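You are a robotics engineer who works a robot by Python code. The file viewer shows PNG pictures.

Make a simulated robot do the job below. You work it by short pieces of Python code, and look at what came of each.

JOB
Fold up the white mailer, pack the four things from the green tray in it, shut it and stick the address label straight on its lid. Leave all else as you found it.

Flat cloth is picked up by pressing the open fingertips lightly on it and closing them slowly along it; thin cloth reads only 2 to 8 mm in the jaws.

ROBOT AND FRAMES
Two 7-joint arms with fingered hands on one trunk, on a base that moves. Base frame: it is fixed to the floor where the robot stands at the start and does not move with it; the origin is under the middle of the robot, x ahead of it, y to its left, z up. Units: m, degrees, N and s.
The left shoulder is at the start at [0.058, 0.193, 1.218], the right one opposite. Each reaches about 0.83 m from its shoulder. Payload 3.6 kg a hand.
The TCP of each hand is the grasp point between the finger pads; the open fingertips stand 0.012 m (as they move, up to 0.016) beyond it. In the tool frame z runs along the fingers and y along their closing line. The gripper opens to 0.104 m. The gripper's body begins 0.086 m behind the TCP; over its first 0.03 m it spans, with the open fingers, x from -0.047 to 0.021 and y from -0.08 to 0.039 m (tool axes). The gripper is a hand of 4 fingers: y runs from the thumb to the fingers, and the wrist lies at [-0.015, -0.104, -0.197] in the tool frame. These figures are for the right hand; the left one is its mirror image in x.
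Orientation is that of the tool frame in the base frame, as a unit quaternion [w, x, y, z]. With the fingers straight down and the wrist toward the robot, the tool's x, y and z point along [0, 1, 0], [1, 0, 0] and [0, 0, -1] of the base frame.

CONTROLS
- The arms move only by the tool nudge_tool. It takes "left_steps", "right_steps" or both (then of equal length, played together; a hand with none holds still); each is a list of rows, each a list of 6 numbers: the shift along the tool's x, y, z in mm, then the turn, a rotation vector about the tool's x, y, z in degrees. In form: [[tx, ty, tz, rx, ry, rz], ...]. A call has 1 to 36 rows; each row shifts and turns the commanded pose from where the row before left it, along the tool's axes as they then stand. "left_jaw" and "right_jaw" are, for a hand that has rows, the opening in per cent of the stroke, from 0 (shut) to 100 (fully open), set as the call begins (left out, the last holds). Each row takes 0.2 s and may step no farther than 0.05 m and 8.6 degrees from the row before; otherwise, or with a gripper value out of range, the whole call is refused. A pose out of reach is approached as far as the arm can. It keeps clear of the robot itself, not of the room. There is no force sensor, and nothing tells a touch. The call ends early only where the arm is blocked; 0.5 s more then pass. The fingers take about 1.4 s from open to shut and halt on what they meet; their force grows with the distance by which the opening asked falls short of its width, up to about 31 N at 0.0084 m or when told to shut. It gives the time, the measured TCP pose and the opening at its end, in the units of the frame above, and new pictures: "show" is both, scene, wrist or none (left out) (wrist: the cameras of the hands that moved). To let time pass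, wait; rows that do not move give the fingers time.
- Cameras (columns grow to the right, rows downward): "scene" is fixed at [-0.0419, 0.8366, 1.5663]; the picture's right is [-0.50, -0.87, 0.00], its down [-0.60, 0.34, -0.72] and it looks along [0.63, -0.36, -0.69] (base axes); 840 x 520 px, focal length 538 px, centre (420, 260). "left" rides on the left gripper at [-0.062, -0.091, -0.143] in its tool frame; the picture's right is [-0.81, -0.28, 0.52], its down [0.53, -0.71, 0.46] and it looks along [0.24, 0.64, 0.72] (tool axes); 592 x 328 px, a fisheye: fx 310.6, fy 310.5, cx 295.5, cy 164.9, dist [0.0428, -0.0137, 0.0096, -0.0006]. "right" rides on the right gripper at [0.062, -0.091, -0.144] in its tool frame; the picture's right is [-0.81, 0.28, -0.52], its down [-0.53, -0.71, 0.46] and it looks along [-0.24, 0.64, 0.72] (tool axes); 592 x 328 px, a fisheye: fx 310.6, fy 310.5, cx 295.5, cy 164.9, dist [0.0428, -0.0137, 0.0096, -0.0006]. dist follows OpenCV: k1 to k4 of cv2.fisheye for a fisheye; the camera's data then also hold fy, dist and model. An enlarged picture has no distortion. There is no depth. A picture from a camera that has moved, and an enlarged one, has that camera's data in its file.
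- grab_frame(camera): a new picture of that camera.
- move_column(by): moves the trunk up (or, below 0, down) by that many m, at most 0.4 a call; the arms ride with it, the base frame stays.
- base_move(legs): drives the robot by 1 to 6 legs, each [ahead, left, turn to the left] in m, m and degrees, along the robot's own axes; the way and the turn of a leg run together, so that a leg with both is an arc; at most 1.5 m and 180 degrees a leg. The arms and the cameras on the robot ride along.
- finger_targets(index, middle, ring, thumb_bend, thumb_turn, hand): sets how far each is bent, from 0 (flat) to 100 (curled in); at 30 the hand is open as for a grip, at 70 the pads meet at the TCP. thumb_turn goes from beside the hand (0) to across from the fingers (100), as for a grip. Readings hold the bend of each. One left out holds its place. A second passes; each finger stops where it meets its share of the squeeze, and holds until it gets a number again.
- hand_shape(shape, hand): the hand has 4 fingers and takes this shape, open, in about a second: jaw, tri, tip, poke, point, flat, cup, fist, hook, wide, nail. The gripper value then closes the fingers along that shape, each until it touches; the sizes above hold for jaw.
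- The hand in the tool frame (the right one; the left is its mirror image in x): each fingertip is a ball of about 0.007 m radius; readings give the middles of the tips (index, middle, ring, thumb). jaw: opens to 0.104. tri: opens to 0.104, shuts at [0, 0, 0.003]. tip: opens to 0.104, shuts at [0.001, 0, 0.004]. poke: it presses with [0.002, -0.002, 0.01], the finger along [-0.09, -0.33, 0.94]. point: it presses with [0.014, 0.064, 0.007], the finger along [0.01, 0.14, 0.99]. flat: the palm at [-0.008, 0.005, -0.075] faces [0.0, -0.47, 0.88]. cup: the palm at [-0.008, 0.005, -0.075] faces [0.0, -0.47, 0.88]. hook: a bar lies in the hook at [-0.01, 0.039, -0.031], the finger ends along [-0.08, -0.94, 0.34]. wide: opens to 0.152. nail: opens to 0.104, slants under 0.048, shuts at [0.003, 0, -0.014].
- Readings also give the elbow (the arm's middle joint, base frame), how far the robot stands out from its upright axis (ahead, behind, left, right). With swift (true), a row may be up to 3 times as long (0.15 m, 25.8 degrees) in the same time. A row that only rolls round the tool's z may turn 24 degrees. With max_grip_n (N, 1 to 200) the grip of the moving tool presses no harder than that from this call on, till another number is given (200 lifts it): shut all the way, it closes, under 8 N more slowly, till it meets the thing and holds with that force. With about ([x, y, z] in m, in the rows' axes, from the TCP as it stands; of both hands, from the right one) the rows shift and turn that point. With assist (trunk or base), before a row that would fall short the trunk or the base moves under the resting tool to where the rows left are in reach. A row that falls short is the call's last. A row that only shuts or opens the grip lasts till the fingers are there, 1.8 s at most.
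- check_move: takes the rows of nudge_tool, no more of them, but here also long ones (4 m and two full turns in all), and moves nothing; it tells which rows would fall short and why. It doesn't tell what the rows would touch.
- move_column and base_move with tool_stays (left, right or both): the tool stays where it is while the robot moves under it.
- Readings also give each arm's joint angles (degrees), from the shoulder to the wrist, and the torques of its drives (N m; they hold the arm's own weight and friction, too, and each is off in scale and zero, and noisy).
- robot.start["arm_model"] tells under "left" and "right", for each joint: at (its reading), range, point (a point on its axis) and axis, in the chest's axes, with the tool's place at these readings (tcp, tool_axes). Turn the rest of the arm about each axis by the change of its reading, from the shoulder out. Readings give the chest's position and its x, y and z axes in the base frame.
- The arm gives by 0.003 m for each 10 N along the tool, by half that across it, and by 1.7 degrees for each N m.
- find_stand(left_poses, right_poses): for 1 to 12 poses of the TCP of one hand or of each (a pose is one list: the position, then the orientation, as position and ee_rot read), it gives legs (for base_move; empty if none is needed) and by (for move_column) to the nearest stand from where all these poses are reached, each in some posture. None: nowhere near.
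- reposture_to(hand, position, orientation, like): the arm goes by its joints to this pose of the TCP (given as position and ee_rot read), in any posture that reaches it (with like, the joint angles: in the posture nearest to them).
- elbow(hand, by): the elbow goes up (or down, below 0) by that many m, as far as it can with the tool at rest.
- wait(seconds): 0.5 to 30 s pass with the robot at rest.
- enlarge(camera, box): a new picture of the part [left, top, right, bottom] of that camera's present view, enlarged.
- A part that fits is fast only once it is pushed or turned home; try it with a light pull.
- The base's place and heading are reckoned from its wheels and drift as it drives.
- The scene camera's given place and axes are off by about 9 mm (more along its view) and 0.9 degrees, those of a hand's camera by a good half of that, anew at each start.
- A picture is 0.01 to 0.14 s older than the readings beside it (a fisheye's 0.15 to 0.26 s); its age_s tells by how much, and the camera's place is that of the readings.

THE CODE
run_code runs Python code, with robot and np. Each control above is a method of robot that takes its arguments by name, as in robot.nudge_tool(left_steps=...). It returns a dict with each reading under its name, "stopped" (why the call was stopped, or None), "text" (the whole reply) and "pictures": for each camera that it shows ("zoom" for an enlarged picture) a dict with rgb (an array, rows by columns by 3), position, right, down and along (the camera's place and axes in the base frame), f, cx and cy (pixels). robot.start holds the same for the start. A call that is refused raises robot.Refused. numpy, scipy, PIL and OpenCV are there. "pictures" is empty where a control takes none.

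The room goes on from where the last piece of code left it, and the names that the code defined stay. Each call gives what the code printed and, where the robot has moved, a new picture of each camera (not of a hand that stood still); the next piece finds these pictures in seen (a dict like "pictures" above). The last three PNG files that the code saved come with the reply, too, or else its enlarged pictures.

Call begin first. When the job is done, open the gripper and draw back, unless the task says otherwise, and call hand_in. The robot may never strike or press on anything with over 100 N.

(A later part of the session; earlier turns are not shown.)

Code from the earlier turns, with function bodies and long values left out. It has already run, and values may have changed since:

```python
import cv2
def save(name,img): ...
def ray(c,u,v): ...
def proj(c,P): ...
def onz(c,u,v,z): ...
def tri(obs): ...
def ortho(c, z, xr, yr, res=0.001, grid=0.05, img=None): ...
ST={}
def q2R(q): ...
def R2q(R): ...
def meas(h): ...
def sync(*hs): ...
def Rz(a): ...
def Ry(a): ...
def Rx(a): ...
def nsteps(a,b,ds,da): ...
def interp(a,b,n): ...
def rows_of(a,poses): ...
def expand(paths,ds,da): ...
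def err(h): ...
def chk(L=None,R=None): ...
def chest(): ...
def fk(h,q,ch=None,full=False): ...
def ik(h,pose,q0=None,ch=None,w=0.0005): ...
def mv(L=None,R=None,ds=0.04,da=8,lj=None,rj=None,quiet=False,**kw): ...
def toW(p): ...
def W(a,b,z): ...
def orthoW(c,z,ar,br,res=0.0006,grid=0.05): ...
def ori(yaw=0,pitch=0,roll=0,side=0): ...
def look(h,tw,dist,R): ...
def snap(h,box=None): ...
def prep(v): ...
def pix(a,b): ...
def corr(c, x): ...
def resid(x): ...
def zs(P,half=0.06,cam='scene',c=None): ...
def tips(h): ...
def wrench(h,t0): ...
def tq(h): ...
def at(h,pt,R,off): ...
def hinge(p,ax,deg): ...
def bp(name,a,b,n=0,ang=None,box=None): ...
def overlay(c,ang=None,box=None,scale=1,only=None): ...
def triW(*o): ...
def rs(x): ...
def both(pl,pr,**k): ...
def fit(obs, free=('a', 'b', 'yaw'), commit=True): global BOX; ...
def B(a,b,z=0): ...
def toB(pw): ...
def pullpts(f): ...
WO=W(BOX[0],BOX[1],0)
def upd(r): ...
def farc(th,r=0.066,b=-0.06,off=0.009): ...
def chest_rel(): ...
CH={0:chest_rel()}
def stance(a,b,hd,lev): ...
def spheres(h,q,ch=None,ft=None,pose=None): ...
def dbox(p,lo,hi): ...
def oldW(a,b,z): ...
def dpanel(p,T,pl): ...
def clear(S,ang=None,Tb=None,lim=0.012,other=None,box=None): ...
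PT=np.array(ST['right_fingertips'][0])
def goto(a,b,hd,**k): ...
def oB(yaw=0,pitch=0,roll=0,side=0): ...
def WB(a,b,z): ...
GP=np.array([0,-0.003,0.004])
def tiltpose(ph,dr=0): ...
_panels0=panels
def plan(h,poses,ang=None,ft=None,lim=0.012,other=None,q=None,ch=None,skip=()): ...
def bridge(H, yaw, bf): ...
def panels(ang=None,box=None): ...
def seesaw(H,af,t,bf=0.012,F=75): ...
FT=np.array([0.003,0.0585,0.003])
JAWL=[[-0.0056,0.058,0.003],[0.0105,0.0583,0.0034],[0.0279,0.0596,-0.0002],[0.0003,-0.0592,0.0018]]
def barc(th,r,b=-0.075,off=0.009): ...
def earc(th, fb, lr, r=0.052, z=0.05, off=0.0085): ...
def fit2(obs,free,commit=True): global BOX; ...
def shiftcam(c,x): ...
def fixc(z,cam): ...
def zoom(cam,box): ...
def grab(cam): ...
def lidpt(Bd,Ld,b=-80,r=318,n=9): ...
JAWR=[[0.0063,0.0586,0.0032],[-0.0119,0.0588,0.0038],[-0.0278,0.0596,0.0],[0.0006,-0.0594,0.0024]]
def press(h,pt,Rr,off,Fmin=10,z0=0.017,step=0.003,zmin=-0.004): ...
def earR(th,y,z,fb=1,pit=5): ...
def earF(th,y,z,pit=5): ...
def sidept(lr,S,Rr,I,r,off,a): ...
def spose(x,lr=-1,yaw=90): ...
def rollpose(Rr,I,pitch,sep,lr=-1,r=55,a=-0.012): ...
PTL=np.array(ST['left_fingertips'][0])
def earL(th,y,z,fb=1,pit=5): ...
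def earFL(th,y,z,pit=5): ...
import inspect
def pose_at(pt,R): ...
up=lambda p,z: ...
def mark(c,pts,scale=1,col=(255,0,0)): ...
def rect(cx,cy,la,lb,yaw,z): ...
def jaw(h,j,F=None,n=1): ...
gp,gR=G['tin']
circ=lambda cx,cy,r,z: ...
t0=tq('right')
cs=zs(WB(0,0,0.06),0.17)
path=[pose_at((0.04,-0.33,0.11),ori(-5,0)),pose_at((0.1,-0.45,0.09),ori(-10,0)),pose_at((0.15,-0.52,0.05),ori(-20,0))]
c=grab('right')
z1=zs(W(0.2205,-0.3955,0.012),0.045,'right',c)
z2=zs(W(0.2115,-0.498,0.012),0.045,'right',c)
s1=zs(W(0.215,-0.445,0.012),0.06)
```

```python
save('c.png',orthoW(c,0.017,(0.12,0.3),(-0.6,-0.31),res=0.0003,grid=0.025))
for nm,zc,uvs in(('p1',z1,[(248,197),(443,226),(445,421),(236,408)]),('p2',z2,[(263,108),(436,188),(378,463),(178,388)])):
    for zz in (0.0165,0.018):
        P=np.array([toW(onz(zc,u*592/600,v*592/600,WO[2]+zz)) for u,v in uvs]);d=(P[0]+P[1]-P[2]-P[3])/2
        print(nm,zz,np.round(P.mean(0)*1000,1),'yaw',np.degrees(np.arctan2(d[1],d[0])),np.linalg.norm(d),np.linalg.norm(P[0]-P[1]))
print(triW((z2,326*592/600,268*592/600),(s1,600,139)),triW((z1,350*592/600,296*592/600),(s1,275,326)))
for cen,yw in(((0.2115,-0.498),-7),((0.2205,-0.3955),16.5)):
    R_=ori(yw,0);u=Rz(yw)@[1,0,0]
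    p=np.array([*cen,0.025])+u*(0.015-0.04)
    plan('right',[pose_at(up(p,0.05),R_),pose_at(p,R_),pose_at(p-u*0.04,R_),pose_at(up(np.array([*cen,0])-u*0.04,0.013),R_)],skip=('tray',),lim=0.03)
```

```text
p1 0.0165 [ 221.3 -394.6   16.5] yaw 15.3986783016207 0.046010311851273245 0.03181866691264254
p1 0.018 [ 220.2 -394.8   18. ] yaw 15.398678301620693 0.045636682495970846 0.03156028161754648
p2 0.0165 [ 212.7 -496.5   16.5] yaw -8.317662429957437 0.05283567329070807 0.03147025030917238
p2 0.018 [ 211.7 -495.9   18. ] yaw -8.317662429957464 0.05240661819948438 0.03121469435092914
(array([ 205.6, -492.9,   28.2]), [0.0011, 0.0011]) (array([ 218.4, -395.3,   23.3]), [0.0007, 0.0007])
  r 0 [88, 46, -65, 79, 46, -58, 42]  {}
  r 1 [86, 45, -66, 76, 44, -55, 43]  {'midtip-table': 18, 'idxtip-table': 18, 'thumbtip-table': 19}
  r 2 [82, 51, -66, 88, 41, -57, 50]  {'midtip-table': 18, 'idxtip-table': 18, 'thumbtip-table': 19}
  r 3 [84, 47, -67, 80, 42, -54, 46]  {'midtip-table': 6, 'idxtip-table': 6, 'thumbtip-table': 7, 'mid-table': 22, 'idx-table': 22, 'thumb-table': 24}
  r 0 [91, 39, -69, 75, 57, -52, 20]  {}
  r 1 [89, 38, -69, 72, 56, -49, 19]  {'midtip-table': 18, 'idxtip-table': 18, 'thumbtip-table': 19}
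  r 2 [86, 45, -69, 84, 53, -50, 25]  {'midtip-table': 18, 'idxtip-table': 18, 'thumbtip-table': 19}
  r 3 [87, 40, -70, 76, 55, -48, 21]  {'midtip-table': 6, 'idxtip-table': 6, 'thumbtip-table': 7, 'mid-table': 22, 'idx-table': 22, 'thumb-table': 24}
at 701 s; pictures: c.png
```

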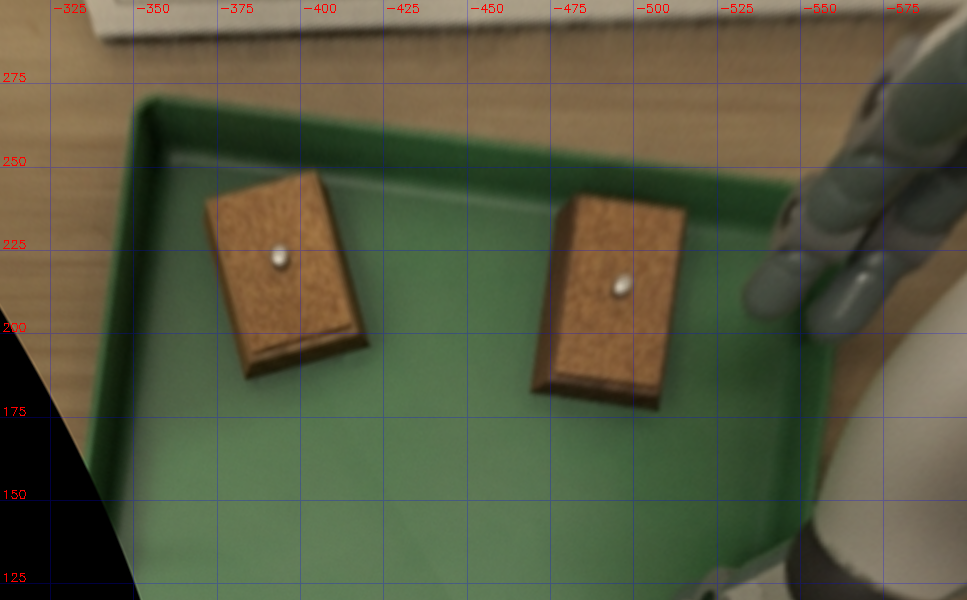

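```python
ft=np.array(ST['right_fingertips']);F2=(ft[0]+ft[1])/2;print(F2)
def drag(cen,yw,dist=0.04,back=0.015,Fmin=2.0):
    R_=ori(yw,0);u=Rz(yw)@[1,0,0]
    p=np.array([*cen,0.05])+u*back
    mv(R=[at('right',p,R_,F2)],ds=0.02,da=6,quiet=True)
    p[2]=0.031;mv(R=[at('right',p,R_,F2)],ds=0.008,quiet=True);t_=tq('right')
    while p[2]>0.0205:
        p[2]-=0.0015;mv(R=[at('right',p,R_,F2)],quiet=True);F=wrench('right',t_);print(round(p[2],4),np.round(F,1),tips('right')[:2,2])
        if F[2]>Fmin: break
    p2=p-u*dist
    mv(R=[at('right',p2,R_,F2)],ds=0.005);print(np.round(wrench('right',t_),1))
    mv(R=[at('right',up(p2,0.05),R_,F2)],ds=0.01,quiet=True)
drag((0.212,-0.4962),-8)
c=grab('right');save('c.png',orthoW(c,0.018,(0.1,0.3),(-0.6,-0.31),res=0.0003,grid=0.025))
s1=zs(W(0.19,-0.445,0.012),0.08);save('b.png',s1['rgb'])
```

```text
[-0.0001  0.0399  0.0039]
0.0295 [ 0.5 -0.1 -0.4] [0.0316 0.0313]
0.028 [ 1.1  0.1 -1.1] [0.0291 0.0288]
0.0265 [ 1.5 -0.3 -1.2] [0.0264 0.0261]
0.025 [ 0.6 -0.1 -0.5] [0.0252 0.0249]
0.0235 [ 2.1 -0.3 -1.6] [0.0241 0.0238]
0.022 [ 1.5 -0.3  0.2] [0.0248 0.0244]
0.0205 [ 0.9 -0.6  2.4] [0.0245 0.0241]
right W [ 0.1481 -0.486   0.0272] err [0.  1.2 2.9] [-0.1 -0.5  0. ] w 0.0671 J [82.3, 50.5, -66.1, 88.4, 39.4, -58.1, 51.4]
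[ 3.8 -0.3  1.6]
at 710 s; pictures: scene, right, c.png, b.png
```

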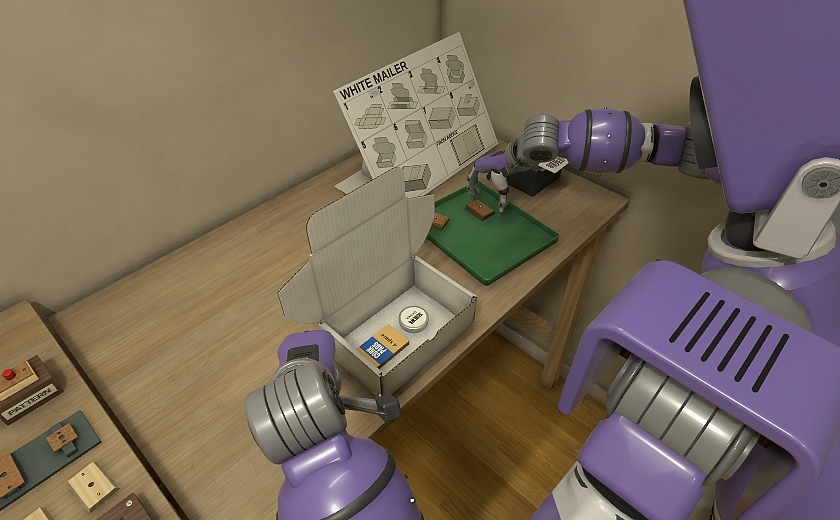

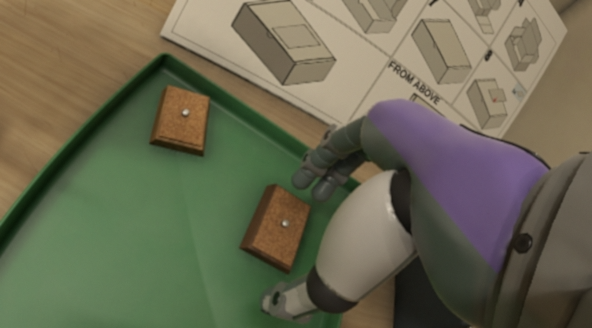

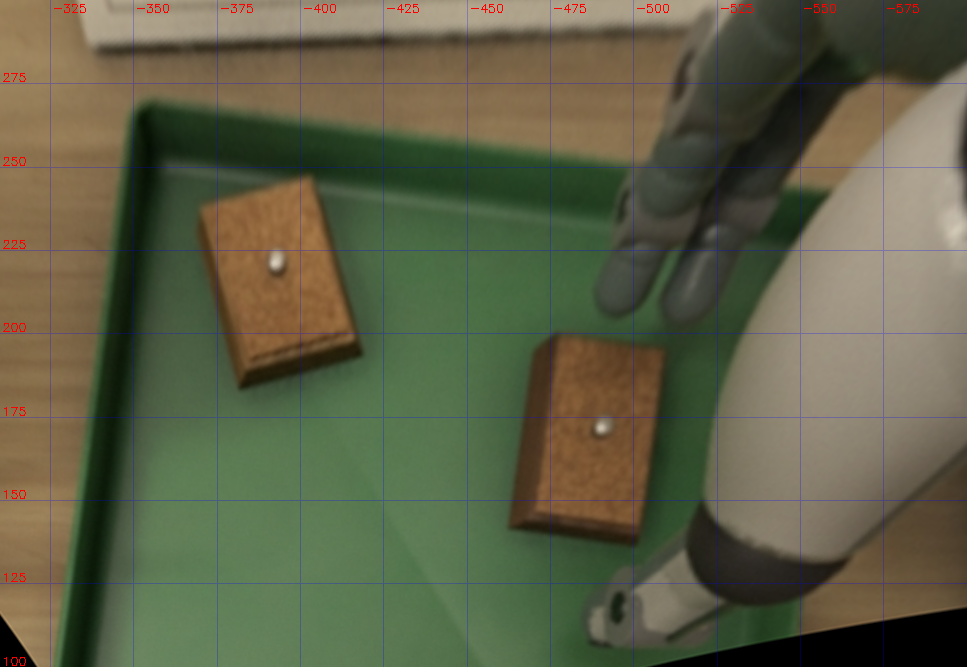

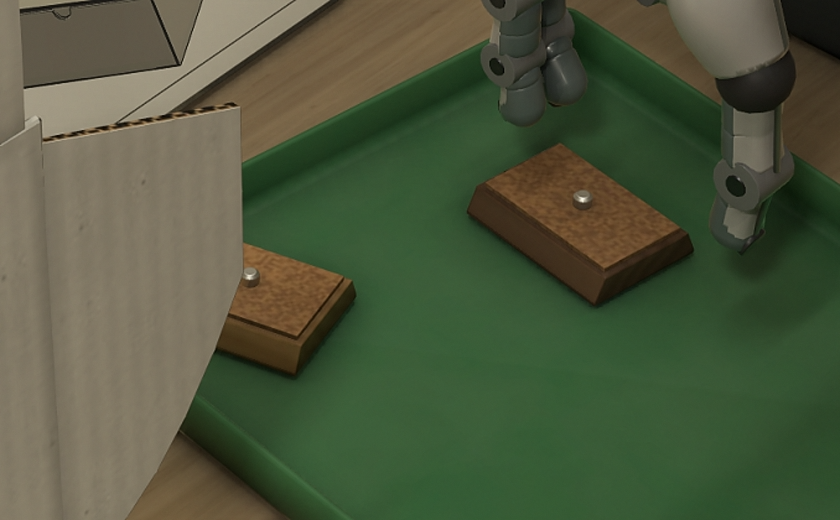

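```python
GC0=np.array([0,0,0.0035]);pose0=lambda pt,R:at('right',pt,R,GC0)
g=(0.1705,-0.4905,0.0128);gR=ori(-8,0)
mv(R=[pose0(up(g,0.04),gR)],ds=0.012,rj=70)
t0=tq('right')
mv(R=[pose0(g,gR)],ds=0.007);print(wrench('right',t0),tips('right'))
r=jaw('right',0,10);print(tips('right'))
mv(R=[pose0(up(g,0.035),gR)],ds=0.008)
cs=zs(W(*g),0.07);save('b.png',cs['rgb'])
```

```text
right W [ 0.1722 -0.4892  0.0434] err [ 1.3  1.8 -0.1] [0.  0.  0.1] w 0.0731 J [85.4, 47.7, -64.7, 82.6, 42.9, -58.9, 46.0]
right W [ 0.1709 -0.4899  0.0142] err [ 0.2  0.7 -2.1] [ 0.  0. -0.] w 0.0731 J [82.8, 46.4, -65.0, 79.8, 40.9, -55.6, 46.4]
[ 0.4935 -0.168  -0.2713] [[ 0.2148 -0.4875  0.0105]
 [ 0.2125 -0.5052  0.0106]
 [ 0.1605 -0.5149  0.0686]
 [ 0.1266 -0.4833  0.0112]]
jaw right 0.0548 None
[[ 0.2047 -0.486   0.0104]
 [ 0.2026 -0.5037  0.0115]
 [ 0.1597 -0.5138  0.071 ]
 [ 0.1347 -0.4844  0.0116]]
right W [ 0.1702 -0.4885  0.0381] err [-0.8  1.8 -0.4] [ 0.  0. -0.] w 0.0521 J [85.0, 47.7, -65.7, 82.6, 42.4, -58.1, 47.1]
at 715 s; pictures: scene, right, b.png
```

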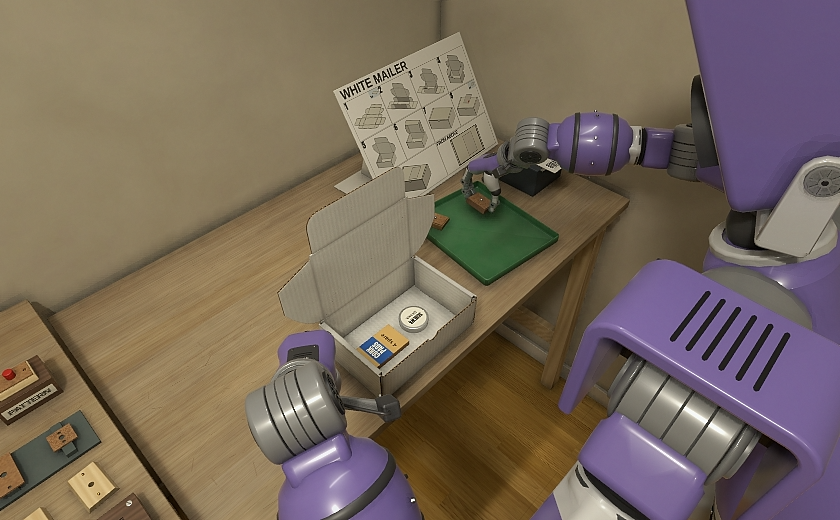

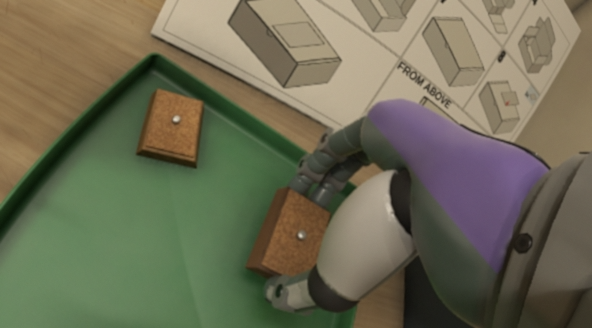

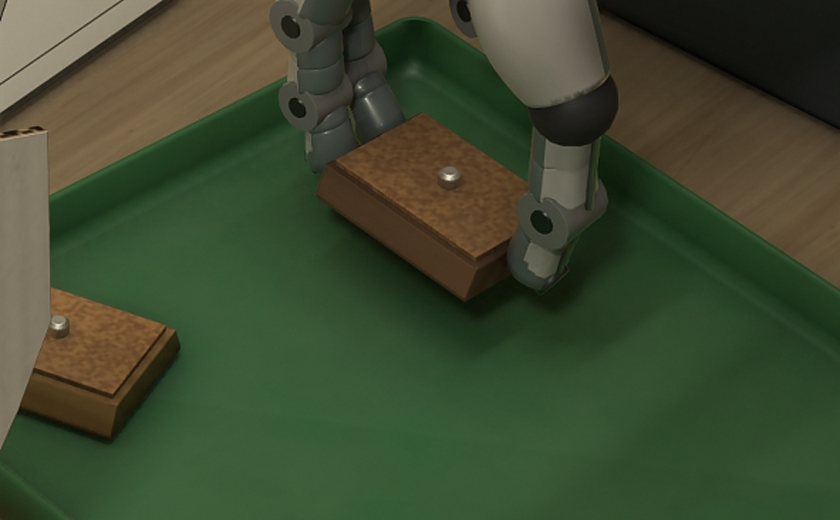

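```python
path=[pose0((0.15,-0.48,0.075),gR),pose0((0.07,-0.40,0.108),ori(-5,0)),pose0((0.035,-0.31,0.112),ori(0,0)),pose0((0.035,-0.2,0.112),ori(0,0)),pose0(B(-0.005,0.03,0.105),oB(0,0)),pose0((0.052,-0.072,0.06),oB(0,0)),pose0((0.055,-0.072,0.036),oB(0,0))]
q=plan('right',path,other=spheres('left',ST['left_joint angles']),lim=0.02)
mv(R=path[:5],ds=0.025,da=6);mv(R=path[5:],ds=0.015)
cs=zs(WB(0,0.02,0.03),0.1);save('b.png',cs['rgb'])
print(tips('right'))
```

```text
r 0 [87, 52, -65, 92, 43, -65, 50]  {}
  r 1 [86, 54, -65, 117, 39, -79, 64]  {}
  r 2 [87, 43, -68, 123, 35, -89, 70]  {}
  r 3 [90, 22, -73, 114, 30, -98, 76]  {}
  r 4 [92, 1, -77, 93, 27, -98, 78]  {}
  r 5 [89, 0, -80, 87, 23, -91, 79]  {}
  r 6 [87, -1, -81, 84, 22, -88, 79]  {'idx-B': 15, 'idx-L': 16, 'mid-B': 18, 'mid-L': 18}
right W [ 0.0482 -0.0808  0.1078] err [ 3.3  0.3 -0.7] [ 0.  -0.2 -0. ] w 0.0516 J [92.6, 1.1, -76.6, 92.6, 26.9, -97.3, 78.4]
right W [ 0.0555 -0.0716  0.0407] err [0.4 0.5 1.2] [ 0.  -0.2 -0. ] w 0.0516 J [86.9, -0.7, -80.4, 83.9, 21.0, -88.2, 78.8]
[[ 0.0877 -0.0624  0.0366]
 [ 0.087  -0.081   0.037 ]
 [ 0.0515 -0.0965  0.1062]
 [ 0.0193 -0.0706  0.038 ]]
at 721 s; pictures: scene, right, b.png
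```

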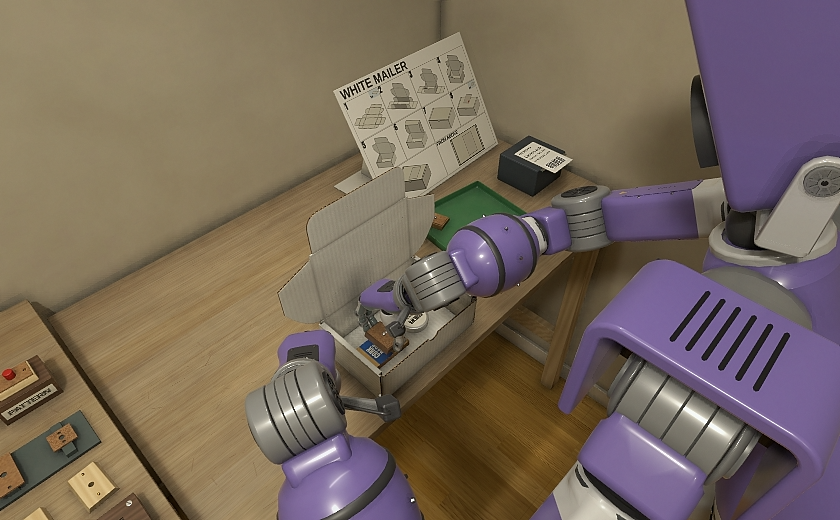

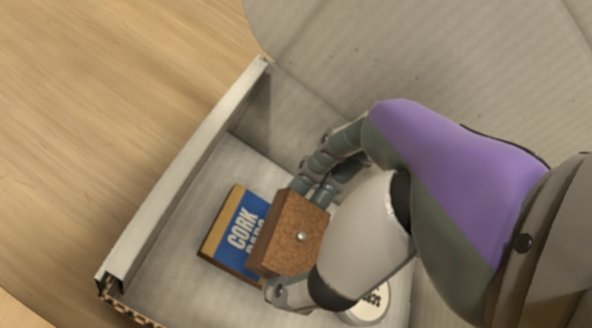

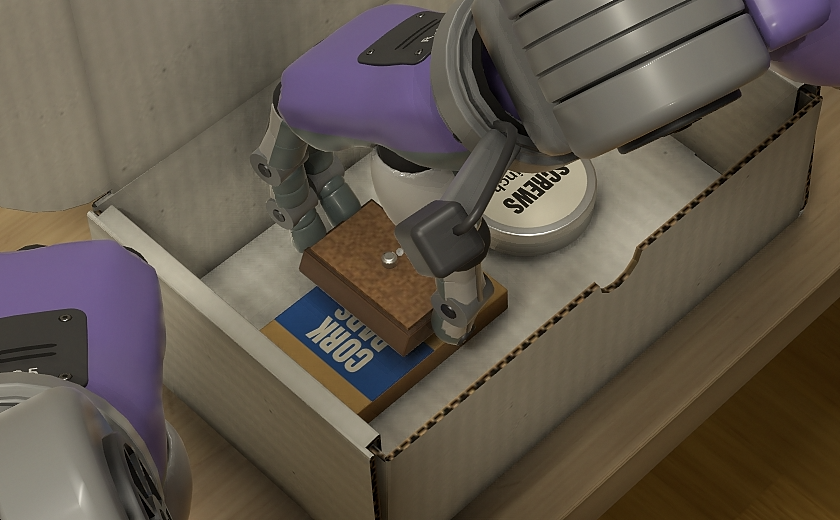

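```python
t0=tq('right')
mv(R=[pose0((0.0555,-0.072,0.0232),oB(0,0))],ds=0.004);print(wrench('right',t0),tips('right'))
jaw('right',66)
mv(R=[pose0((0.053,-0.072,0.06),oB(0,0)),pose0(B(-0.006,0.02,0.106),oB(0,0)),pose0((0.035,-0.2,0.112),ori(0,0))],ds=0.02)
cs=zs(WB(0,0,0.03),0.12);save('a.png',cs['rgb'])
path=[pose0((0.04,-0.33,0.112),ori(0,0)),pose0((0.11,-0.41,0.09),ori(5,0)),pose0((0.18,-0.408,0.06),ori(15.5,0))]
q=plan('right',path,lim=0.025,skip=('tray',))
mv(R=path,ds=0.025,da=6,rj=64)
ft=np.array(ST['right_fingertips']);F2=(ft[0]+ft[1])/2;print(F2)
drag((0.220,-0.3945),15.5,dist=0.045)
c=grab('right');save('c.png',orthoW(c,0.018,(0.1,0.3),(-0.6,-0.31),res=0.0003,grid=0.025))
```

```text
right W [ 0.0565 -0.0713  0.0276] err [0.7 0.9 0.9] [ 0.  -0.2 -0. ] w 0.0517 J [86.7, -0.7, -82.0, 82.7, 20.9, -86.5, 79.9]
[-0.1553 -0.0277  0.2089] [[ 0.0887 -0.062   0.0235]
 [ 0.0886 -0.0802  0.025 ]
 [ 0.0525 -0.0962  0.0931]
 [ 0.0203 -0.072   0.0237]]
jaw right 0.0681 None
right W [ 0.0345 -0.199   0.1155] err [-0.8  0.8  0. ] [ 0.1 -0.2 -0. ] w 0.0686 J [90.1, 22.2, -73.1, 113.7, 30.2, -98.1, 76.6]
  r 0 [87, 46, -68, 123, 36, -87, 68]  {}
  r 1 [87, 52, -66, 105, 45, -66, 48]  {}
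  r 2 [90, 43, -68, 81, 56, -54, 24]  {}
right W [ 0.1789 -0.4066  0.0654] err [-1.5  1.   1.9] [ 0.1  0.2 -0.2] w 0.0663 J [89.3, 42.2, -66.2, 81.0, 55.1, -55.1, 23.1]
[-0.0002  0.0401  0.0037]
0.0295 [ 0.   0.1 -0. ] [0.0302 0.0298]
0.028 [ 0.3 -0.3  0.1] [0.0294 0.029 ]
0.0265 [0.1 0.1 0.2] [0.0274 0.027 ]
0.025 [ 0.5 -0.  -0.1] [0.0249 0.0245]
0.0235 [ 0.4  0.1 -0.2] [0.0254 0.025 ]
0.022 [0.4 0.  2.1] [0.025  0.0247]
right W [ 0.1521 -0.4123  0.027 ] err [-0.6  0.6  1.3] [ 0.  -0.2  0.2] w 0.0657 J [84.1, 45.6, -67.3, 85.9, 51.3, -50.9, 26.5]
[2.1 0.  2.3]
at 738 s; pictures: scene, right, a.png, c.png
```

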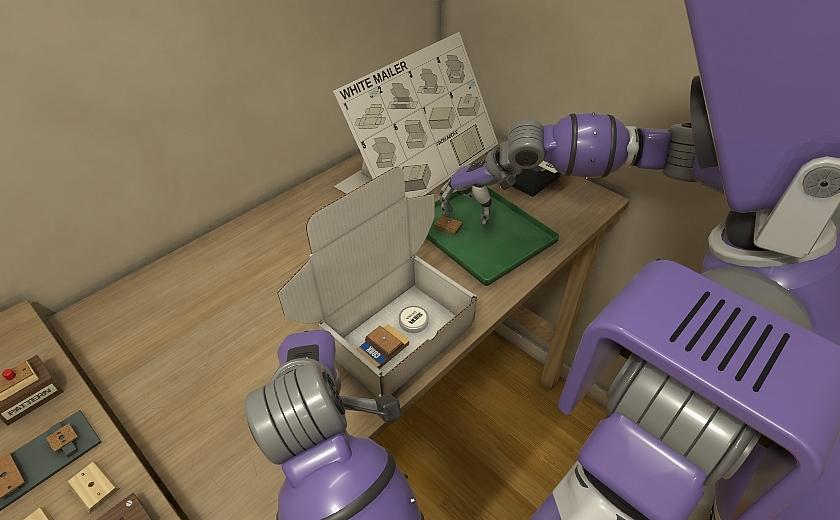

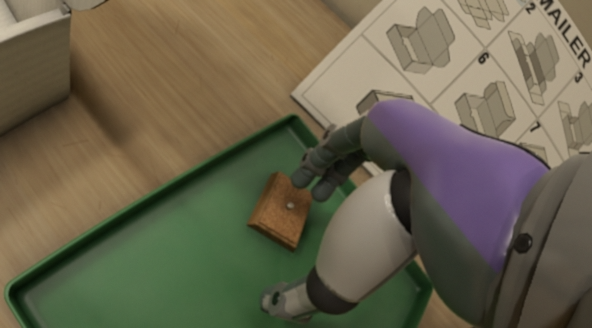

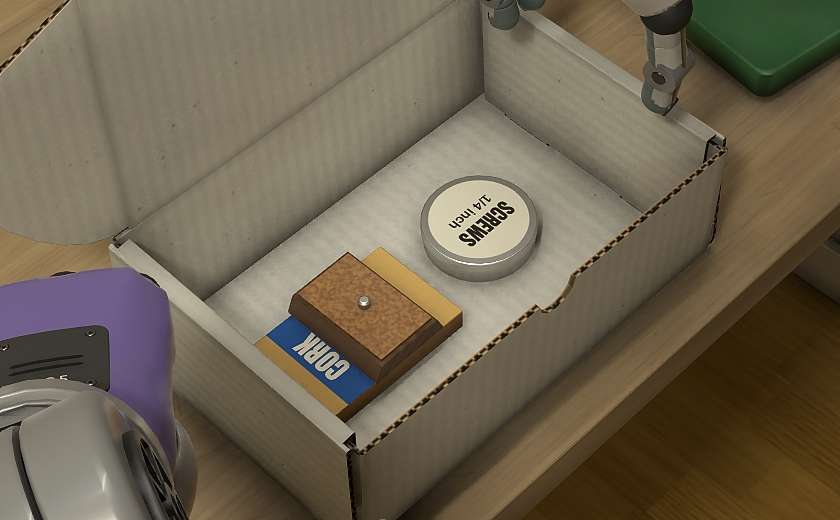

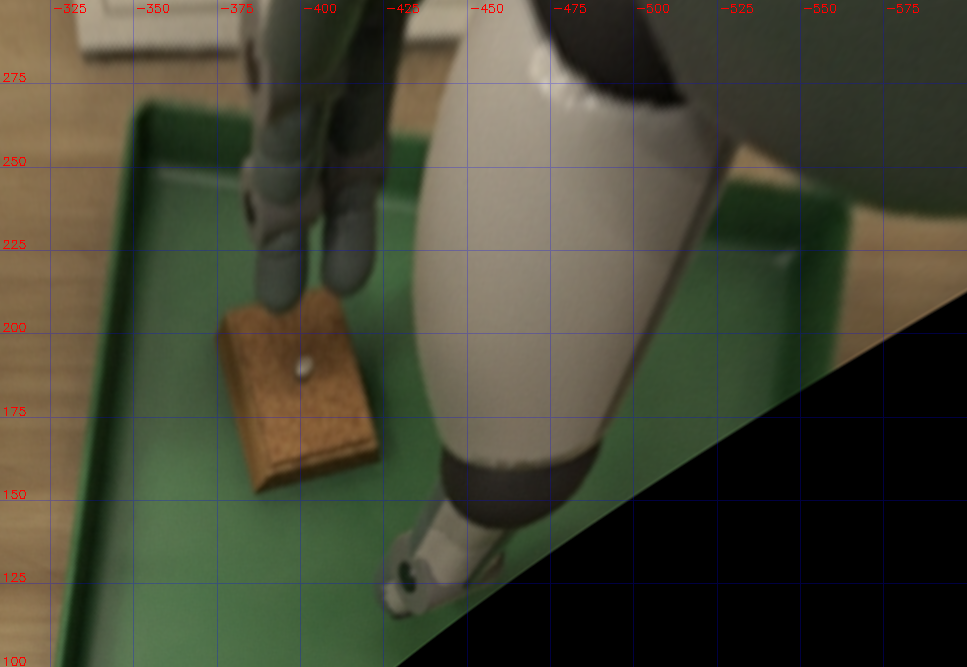

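```python
g=(0.1865,-0.4012,0.0125);gR=ori(15.5,0)
mv(R=[pose0(up(g,0.04),gR)],ds=0.012)
t0=tq('right')
mv(R=[pose0(g,gR)],ds=0.007);print(wrench('right',t0),tips('right'))
r=jaw('right',0,10);print(tips('right'))
mv(R=[pose0(up(g,0.035),gR)],ds=0.008)
cs=zs(W(*g),0.07);save('b.png',cs['rgb'])
```

```text
right W [ 0.1863 -0.3993  0.0419] err [-0.7  1.8 -1.6] [-0.   0.2  0.2] w 0.0663 J [88.6, 39.5, -67.6, 76.8, 54.7, -52.2, 21.9]
right W [ 0.187  -0.4004  0.0158] err [ 0.3  1.  -0.2] [0.  0.  0.3] w 0.0663 J [86.2, 38.2, -67.8, 73.8, 53.4, -48.9, 21.0]
[0.4387 0.223  1.0182] [[ 0.2231 -0.3809  0.0123]
 [ 0.2282 -0.3982  0.012 ]
 [ 0.1873 -0.4264  0.0711]
 [ 0.1481 -0.4114  0.0126]]
jaw right 0.0481 None
[[ 0.2143 -0.3833  0.0116]
 [ 0.2196 -0.4004  0.0123]
 [ 0.1872 -0.4259  0.0724]
 [ 0.1552 -0.4091  0.0124]]
right W [ 0.1878 -0.3997  0.0383] err [ 0.8  1.8 -0.2] [-0.   0.2  0.3] w 0.0472 J [87.8, 39.1, -66.9, 76.2, 54.2, -51.9, 21.5]
at 742 s; pictures: scene, right, b.png
```

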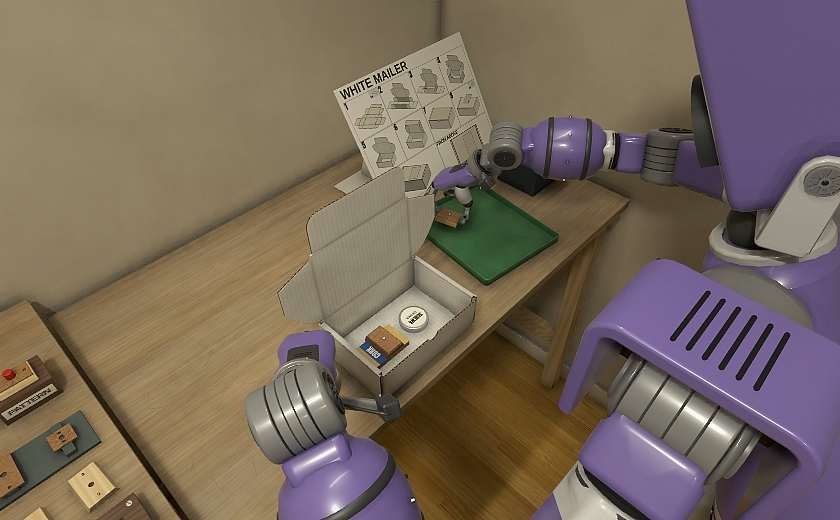

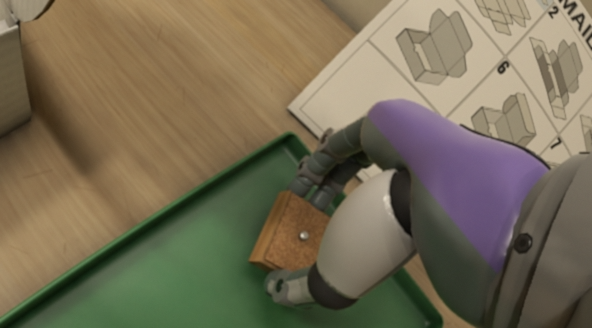

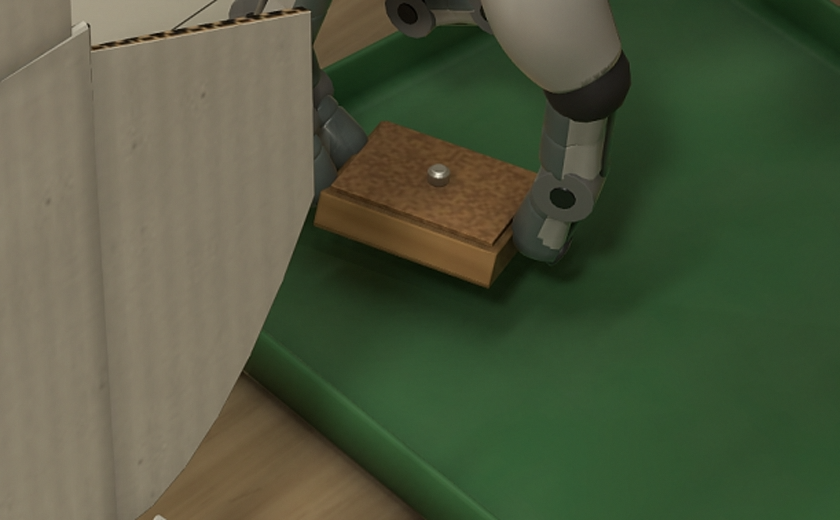

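```python
path=[pose0((0.17,-0.405,0.07),gR),pose0((0.07,-0.385,0.108),ori(3,0)),pose0((0.035,-0.31,0.112),ori(0,0)),pose0((0.035,-0.21,0.112),ori(0,0)),pose0(B(-0.003,-0.04,0.1),oB(0,0)),pose0((0.055,-0.1515,0.06),oB(0,0)),pose0((0.058,-0.1515,0.036),oB(0,0))]
q=plan('right',path,other=spheres('left',ST['left_joint angles']),lim=0.02,skip=('tray',))
mv(R=path[:5],ds=0.025,da=6);mv(R=path[5:],ds=0.015)
cs=zs(WB(0,-0.02,0.03),0.1);save('b.png',cs['rgb'])
print(tips('right'))
```

```text
r 0 [89, 44, -66, 85, 54, -57, 25]  {}
  r 1 [86, 53, -65, 116, 42, -75, 57]  {}
  r 2 [87, 43, -68, 123, 35, -90, 70]  {}
  r 3 [89, 24, -72, 115, 30, -98, 75]  {}
  r 4 [90, 13, -75, 104, 28, -97, 77]  {}
  r 5 [87, 14, -77, 100, 24, -91, 77]  {'idx-L': 18}
  r 6 [85, 13, -79, 97, 22, -88, 77]  {'idx-B': 14, 'idx-L': 14}
right W [ 0.0474 -0.1484  0.1064] err [-0.1  1.6  2.9] [-0.1 -0.2  0. ] w 0.0472 J [91.1, 13.1, -75.2, 103.9, 28.3, -97.2, 77.0]
right W [ 0.058  -0.1508  0.0405] err [-0.2  0.6  1. ] [ 0.  -0.3  0. ] w 0.0472 J [86.8, 13.5, -79.5, 97.2, 23.3, -87.9, 77.7]
[[ 0.0889 -0.1421  0.0365]
 [ 0.0879 -0.1587  0.0373]
 [ 0.0535 -0.1758  0.1064]
 [ 0.026  -0.1508  0.0378]]
at 748 s; pictures: scene, right, b.png
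```

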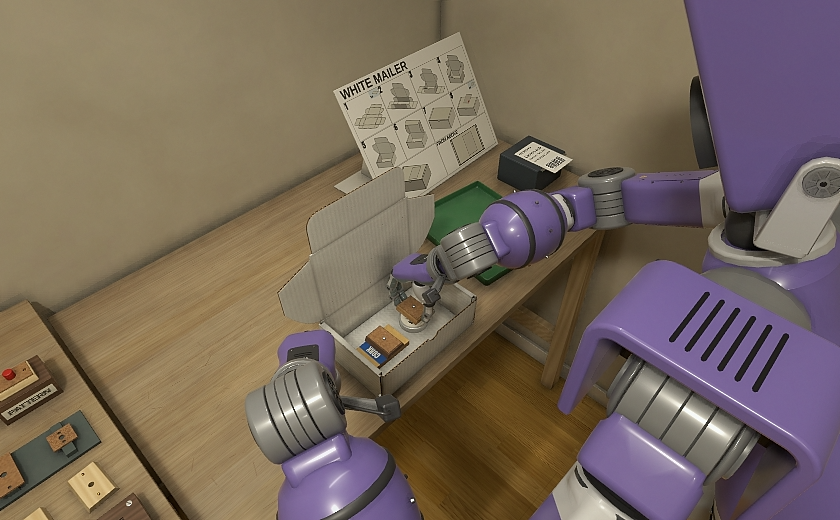

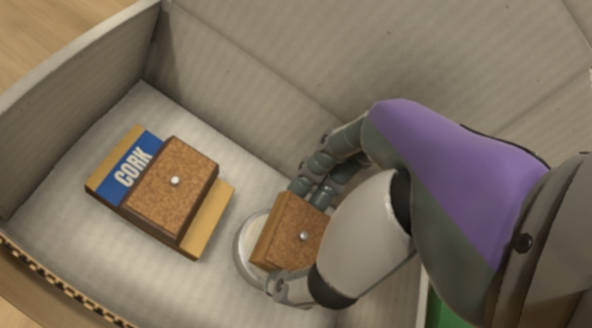

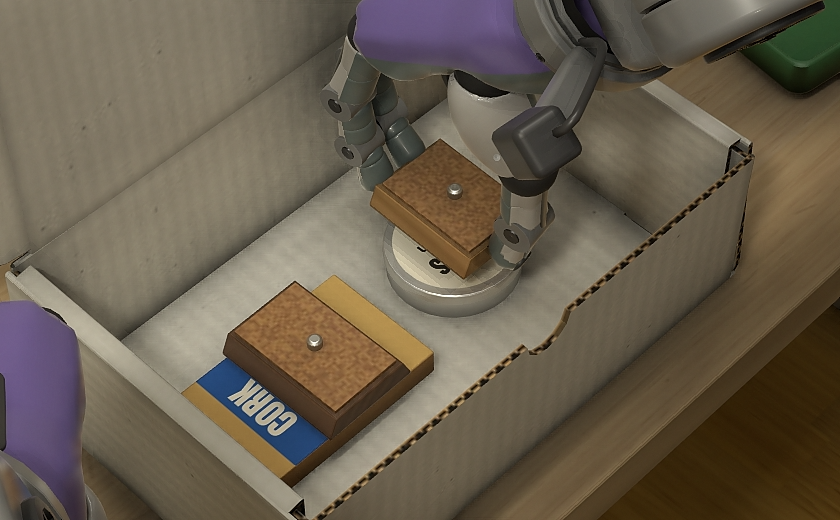

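```python
t0=tq('right')
for zz in (0.029,0.0265,0.0245):
    mv(R=[pose0((0.058,-0.1505,zz),oB(0,0))],ds=0.004,quiet=True);F=wrench('right',t0);print(zz,F,tips('right')[0])
    if F[2]>1.5: break
jaw('right',60)
mv(R=[pose0((0.055,-0.1505,0.06),oB(0,0)),pose0(B(-0.008,-0.06,0.106),oB(0,0)),pose0((0.035,-0.22,0.112),ori(0,0))],ds=0.02)
cs=zs(WB(0,0,0.06),0.17);save('a.png',cs['rgb'])
c=grab('right');save('c.png',overlay(c,scale=2))
```

```text
0.029 [ 0.4463  0.0822 -0.6258] [ 0.0893 -0.1412  0.0297]
0.0265 [ 1.1501  0.2506 -1.2259] [ 0.0887 -0.1389  0.0263]
0.0245 [ 0.1071 -0.2444  1.1992] [ 0.0899 -0.1404  0.025 ]
jaw right 0.0631 None
right W [ 0.0327 -0.2204  0.1169] err [-2.  -1.   1.4] [ 0.1 -0.1  0.1] w 0.0631 J [90.0, 26.2, -72.5, 116.5, 31.3, -97.4, 75.9]
at 753 s; pictures: scene, right, a.png, c.png
```

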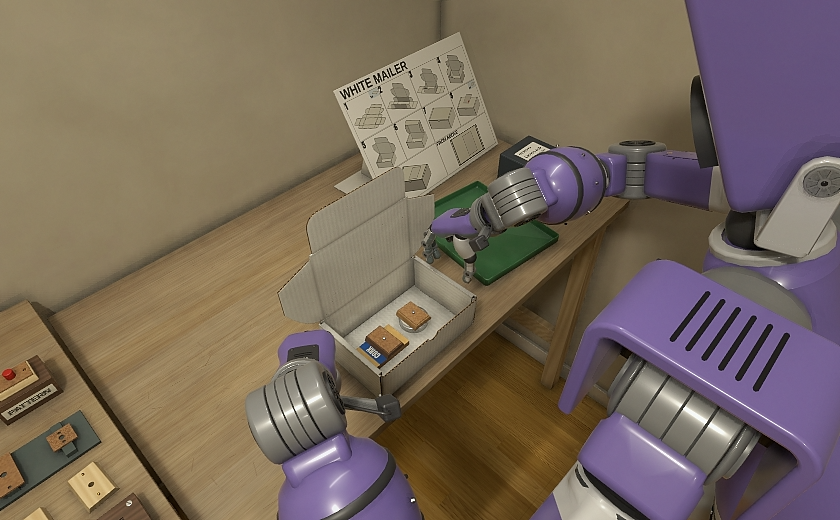

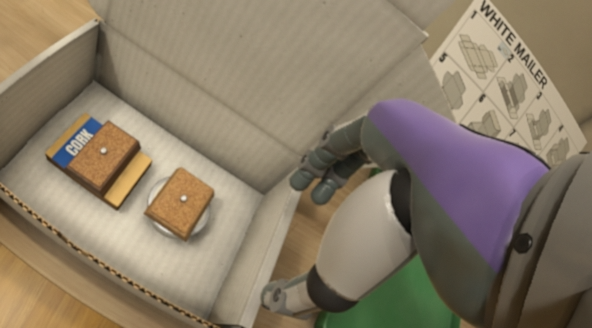

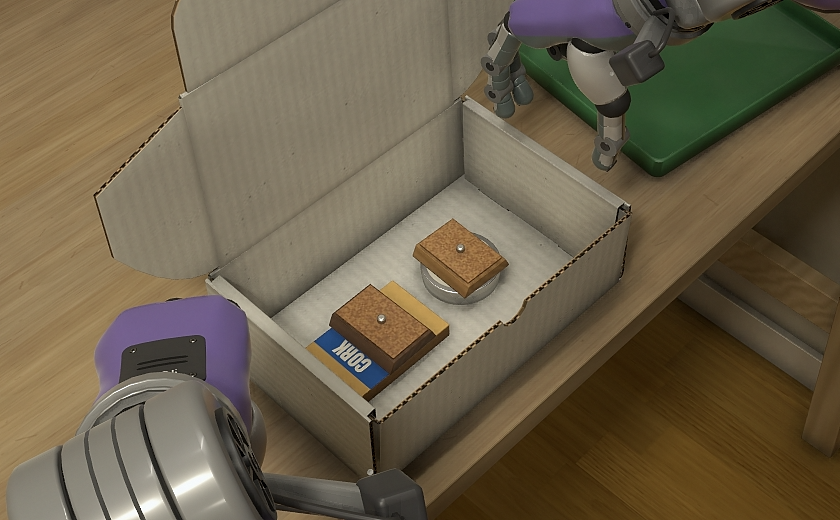

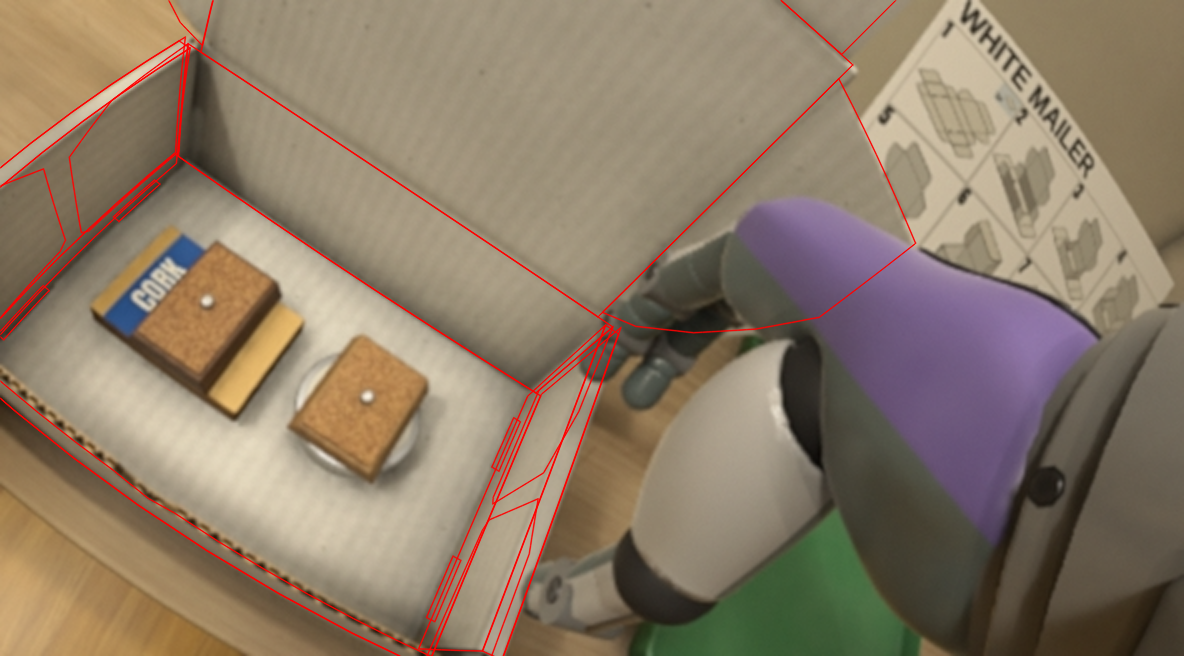

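```python
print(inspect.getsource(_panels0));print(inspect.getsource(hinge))
for k in ('L','T','DL','DR','F','B'):
    T,pl=panels()[k];print(k,pl)
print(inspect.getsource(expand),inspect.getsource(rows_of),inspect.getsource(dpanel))
print(PT,PTL,FT,GP,JAWL,JAWR,CH)
```

```text
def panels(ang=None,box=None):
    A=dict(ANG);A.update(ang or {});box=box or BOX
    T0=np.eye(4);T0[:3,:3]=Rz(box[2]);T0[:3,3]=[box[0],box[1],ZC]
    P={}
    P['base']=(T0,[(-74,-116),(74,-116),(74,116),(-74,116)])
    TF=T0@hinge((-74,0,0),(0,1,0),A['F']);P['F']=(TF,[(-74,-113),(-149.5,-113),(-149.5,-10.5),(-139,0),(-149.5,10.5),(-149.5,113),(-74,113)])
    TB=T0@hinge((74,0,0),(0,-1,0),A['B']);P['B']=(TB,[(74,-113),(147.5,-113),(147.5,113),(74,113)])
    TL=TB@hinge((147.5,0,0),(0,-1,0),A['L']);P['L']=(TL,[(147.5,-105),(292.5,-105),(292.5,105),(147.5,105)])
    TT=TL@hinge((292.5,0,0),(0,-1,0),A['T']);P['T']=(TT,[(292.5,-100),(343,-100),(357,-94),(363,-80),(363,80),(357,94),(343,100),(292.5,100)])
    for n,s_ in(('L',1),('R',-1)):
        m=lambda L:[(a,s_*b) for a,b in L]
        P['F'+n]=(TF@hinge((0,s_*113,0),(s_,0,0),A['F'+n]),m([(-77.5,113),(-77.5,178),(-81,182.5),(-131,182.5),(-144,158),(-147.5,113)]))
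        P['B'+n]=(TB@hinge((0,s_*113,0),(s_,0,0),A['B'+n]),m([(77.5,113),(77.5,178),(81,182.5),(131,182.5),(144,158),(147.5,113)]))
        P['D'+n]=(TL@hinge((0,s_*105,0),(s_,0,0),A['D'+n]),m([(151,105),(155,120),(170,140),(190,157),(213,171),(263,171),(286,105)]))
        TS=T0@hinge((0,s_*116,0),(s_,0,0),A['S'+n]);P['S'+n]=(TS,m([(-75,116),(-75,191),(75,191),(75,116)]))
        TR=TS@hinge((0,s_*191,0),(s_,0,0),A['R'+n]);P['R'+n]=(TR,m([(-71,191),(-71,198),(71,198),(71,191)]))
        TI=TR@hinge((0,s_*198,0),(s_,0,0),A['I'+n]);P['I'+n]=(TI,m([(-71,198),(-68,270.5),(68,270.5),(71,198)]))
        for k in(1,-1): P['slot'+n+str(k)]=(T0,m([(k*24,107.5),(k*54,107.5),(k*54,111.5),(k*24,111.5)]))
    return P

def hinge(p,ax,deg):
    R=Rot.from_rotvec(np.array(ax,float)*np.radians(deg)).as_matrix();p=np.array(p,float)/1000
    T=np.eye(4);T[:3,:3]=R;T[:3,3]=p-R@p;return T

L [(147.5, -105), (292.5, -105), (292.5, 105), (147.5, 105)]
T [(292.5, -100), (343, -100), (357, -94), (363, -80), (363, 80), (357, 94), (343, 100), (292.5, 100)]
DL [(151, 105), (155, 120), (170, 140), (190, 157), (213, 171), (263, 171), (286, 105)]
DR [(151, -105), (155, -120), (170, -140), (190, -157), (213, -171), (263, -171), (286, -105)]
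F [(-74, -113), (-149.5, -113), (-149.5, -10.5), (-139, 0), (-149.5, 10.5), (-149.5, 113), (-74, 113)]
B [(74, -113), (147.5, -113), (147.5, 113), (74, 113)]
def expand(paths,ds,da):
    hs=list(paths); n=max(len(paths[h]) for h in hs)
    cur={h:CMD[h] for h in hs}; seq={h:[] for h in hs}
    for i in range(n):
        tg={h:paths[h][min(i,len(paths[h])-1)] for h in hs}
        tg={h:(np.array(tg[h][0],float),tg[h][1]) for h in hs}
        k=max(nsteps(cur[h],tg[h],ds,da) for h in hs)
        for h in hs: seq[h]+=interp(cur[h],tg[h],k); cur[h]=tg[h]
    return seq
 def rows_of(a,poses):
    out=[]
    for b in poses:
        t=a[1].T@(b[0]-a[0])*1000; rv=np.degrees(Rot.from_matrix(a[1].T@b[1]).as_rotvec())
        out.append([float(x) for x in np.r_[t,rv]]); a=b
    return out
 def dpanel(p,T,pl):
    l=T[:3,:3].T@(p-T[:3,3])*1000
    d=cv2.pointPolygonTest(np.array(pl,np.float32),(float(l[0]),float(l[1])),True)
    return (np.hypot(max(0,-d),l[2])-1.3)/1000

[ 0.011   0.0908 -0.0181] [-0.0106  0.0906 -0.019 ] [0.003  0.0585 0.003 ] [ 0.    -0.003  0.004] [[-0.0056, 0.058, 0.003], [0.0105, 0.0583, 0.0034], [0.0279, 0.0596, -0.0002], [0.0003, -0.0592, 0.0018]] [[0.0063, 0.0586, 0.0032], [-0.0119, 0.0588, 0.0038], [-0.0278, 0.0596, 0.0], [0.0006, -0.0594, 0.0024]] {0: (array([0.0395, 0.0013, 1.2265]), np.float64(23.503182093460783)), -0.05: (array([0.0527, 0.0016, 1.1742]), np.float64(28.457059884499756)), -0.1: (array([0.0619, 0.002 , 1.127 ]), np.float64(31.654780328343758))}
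at 753 s; pictures: none, as the robot has not moved
```

```python
CH[0.05]=(np.array([0.026,0.001,1.279]),18.5)
TRIR=[[0.008,0.008,0.004],[-0.009,0.008,0.004],[-0.0247,-0.007,-0.055],[0,-0.009,0.003]]
TRIL=[[-p[0],p[1],p[2]] for p in TRIR]
GP0=np.array([0,0,0.0035])
def tuck_pose(L,T,pitch,b=0,a=349,yaw=0):
    return at('right',bp('T',a,b,0,{'L':L,'T':T}),oB(yaw,pitch),GP0)
Ts=[(-6,0,15),(-3,15,25),(0,30,35),(3,50,50),(5,75,70),(6,102,88)]
for st in((-0.46,-0.11,0,-0.05),(-0.46,-0.11,0,0),(-0.42,-0.11,0,0),(-0.46,-0.11,0,0.05),(-0.42,-0.05,0,0.05)):
    print(st)
    plan('right',[tuck_pose(*t) for t in Ts],ang=[{'L':t[0],'T':t[1]} for t in Ts],ft=TRIR,ch=stance(*st),skip=('tip-T',),q=[90,26,-60,100,31,-97,70])
```

```text
(-0.46, -0.11, 0, -0.05)
  r 0 [103, 18, -61, 102, 29, -97, 62]  {'idx-T': -1, 'mid-T': -1}
  r 1 [101, 21, -65, 114, 18, -99, 68]  {'idx-T': 1, 'mid-T': 1, 'thumb-T': 12}
  r 2 [98, 24, -71, 124, 5, -100, 74]  {'idx-T': 2, 'mid-T': 3, 'thumb-T': 10}
  r 3 [93, 26, -84, 130, -20, -101, 80]  {'idx-T': 4, 'mid-T': 4, 'thumb-T': 8}
  r 4 [88, 26, -99, 123, -52, -101, 90]  {'idx-T': 6, 'mid-T': 6, 'thumb-T': 6}
  r 5 [84, 23, -107, 106, -74, -103, 102]  {'thumb-T': 4, 'idx-T': 8, 'mid-T': 8}
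(-0.46, -0.11, 0, 0)
  r 0 [94, 19, -65, 100, 25, -90, 64]  {'idx-T': -1, 'mid-T': -1}
  r 1 [91, 23, -70, 112, 13, -92, 71]  {'idx-T': 1, 'mid-T': 1, 'thumb-T': 12}
  r 2 [88, 25, -76, 120, -2, -94, 77]  {'idx-T': 2, 'mid-T': 3, 'thumb-T': 10}
  r 3 [82, 26, -87, 123, -27, -95, 84]  {'idx-T': 4, 'mid-T': 4, 'thumb-T': 8}
  r 4 [76, 25, -99, 114, -58, -96, 96]  {'idx-T': 6, 'mid-T': 6, 'thumb-T': 6}
  r 5 [72, 20, -105, 93, -78, -100, 110]  {'thumb-T': 4, 'idx-T': 8, 'mid-T': 8}
(-0.42, -0.11, 0, 0)
  r 0 [93, 21, -66, 109, 25, -97, 68]  {'idx-T': -1, 'mid-T': -1}
  r 1 [90, 24, -71, 120, 12, -99, 74]  {'idx-T': 1, 'mid-T': 1, 'thumb-T': 12}
  r 2 [88, 25, -79, 128, -3, -101, 79]  {'idx-T': 2, 'mid-T': 3, 'thumb-T': 10}
  r 3 [83, 26, -92, 130, -29, -103, 85]  {'idx-T': 4, 'mid-T': 4, 'thumb-T': 8}
  r 4 [78, 24, -106, 119, -59, -105, 94]  {'idx-T': 6, 'mid-T': 6, 'thumb-T': 6}
  r 5 [74, 20, -113, 99, -78, -109, 105]  {'thumb-T': 4, 'idx-T': 8, 'mid-T': 8}
(-0.46, -0.11, 0, 0.05)
  r 0 [86, 19, -69, 96, 21, -83, 66]  {'idx-T': -1, 'mid-T': -1}
  r 1 [82, 23, -74, 107, 8, -85, 74]  {'idx-T': 1, 'mid-T': 1, 'thumb-T': 12}
  r 2 [78, 25, -79, 114, -8, -87, 81]  {'idx-T': 2, 'mid-T': 3, 'thumb-T': 10}
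  r 3 [72, 26, -88, 115, -33, -89, 89]  {'idx-T': 4, 'mid-T': 4, 'thumb-T': 8}
  r 4 [65, 24, -98, 103, -63, -91, 103]  {'idx-T': 6, 'mid-T': 6, 'thumb-T': 6}
  r 5 [61, 16, -102, 78, -81, -98, 119]  {'thumb-T': 4, 'idx-T': 8, 'mid-T': 8}
(-0.42, -0.05, 0, 0.05)
  r 0 [82, 32, -67, 111, 23, -86, 67]  {'idx-T': -1, 'mid-T': -1}
  r 1 [77, 35, -71, 121, 8, -87, 74]  {'idx-T': 1, 'mid-T': 1, 'thumb-T': 12}
  r 2 [72, 37, -76, 128, -10, -88, 79]  {'idx-T': 2, 'mid-T': 3, 'thumb-T': 10}
  r 3 [64, 38, -86, 128, -38, -87, 88]  {'idx-T': 4, 'mid-T': 4, 'thumb-T': 8}
  r 4 [57, 36, -94, 114, -71, -89, 102]  {'idx-T': 6, 'mid-T': 6, 'thumb-T': 6}
  r 5 [53, 28, -97, 91, -90, -97, 118]  {'thumb-T': 4, 'idx-T': 8, 'mid-T': 8}
at 753 s; pictures: none, as the robot has not moved
```

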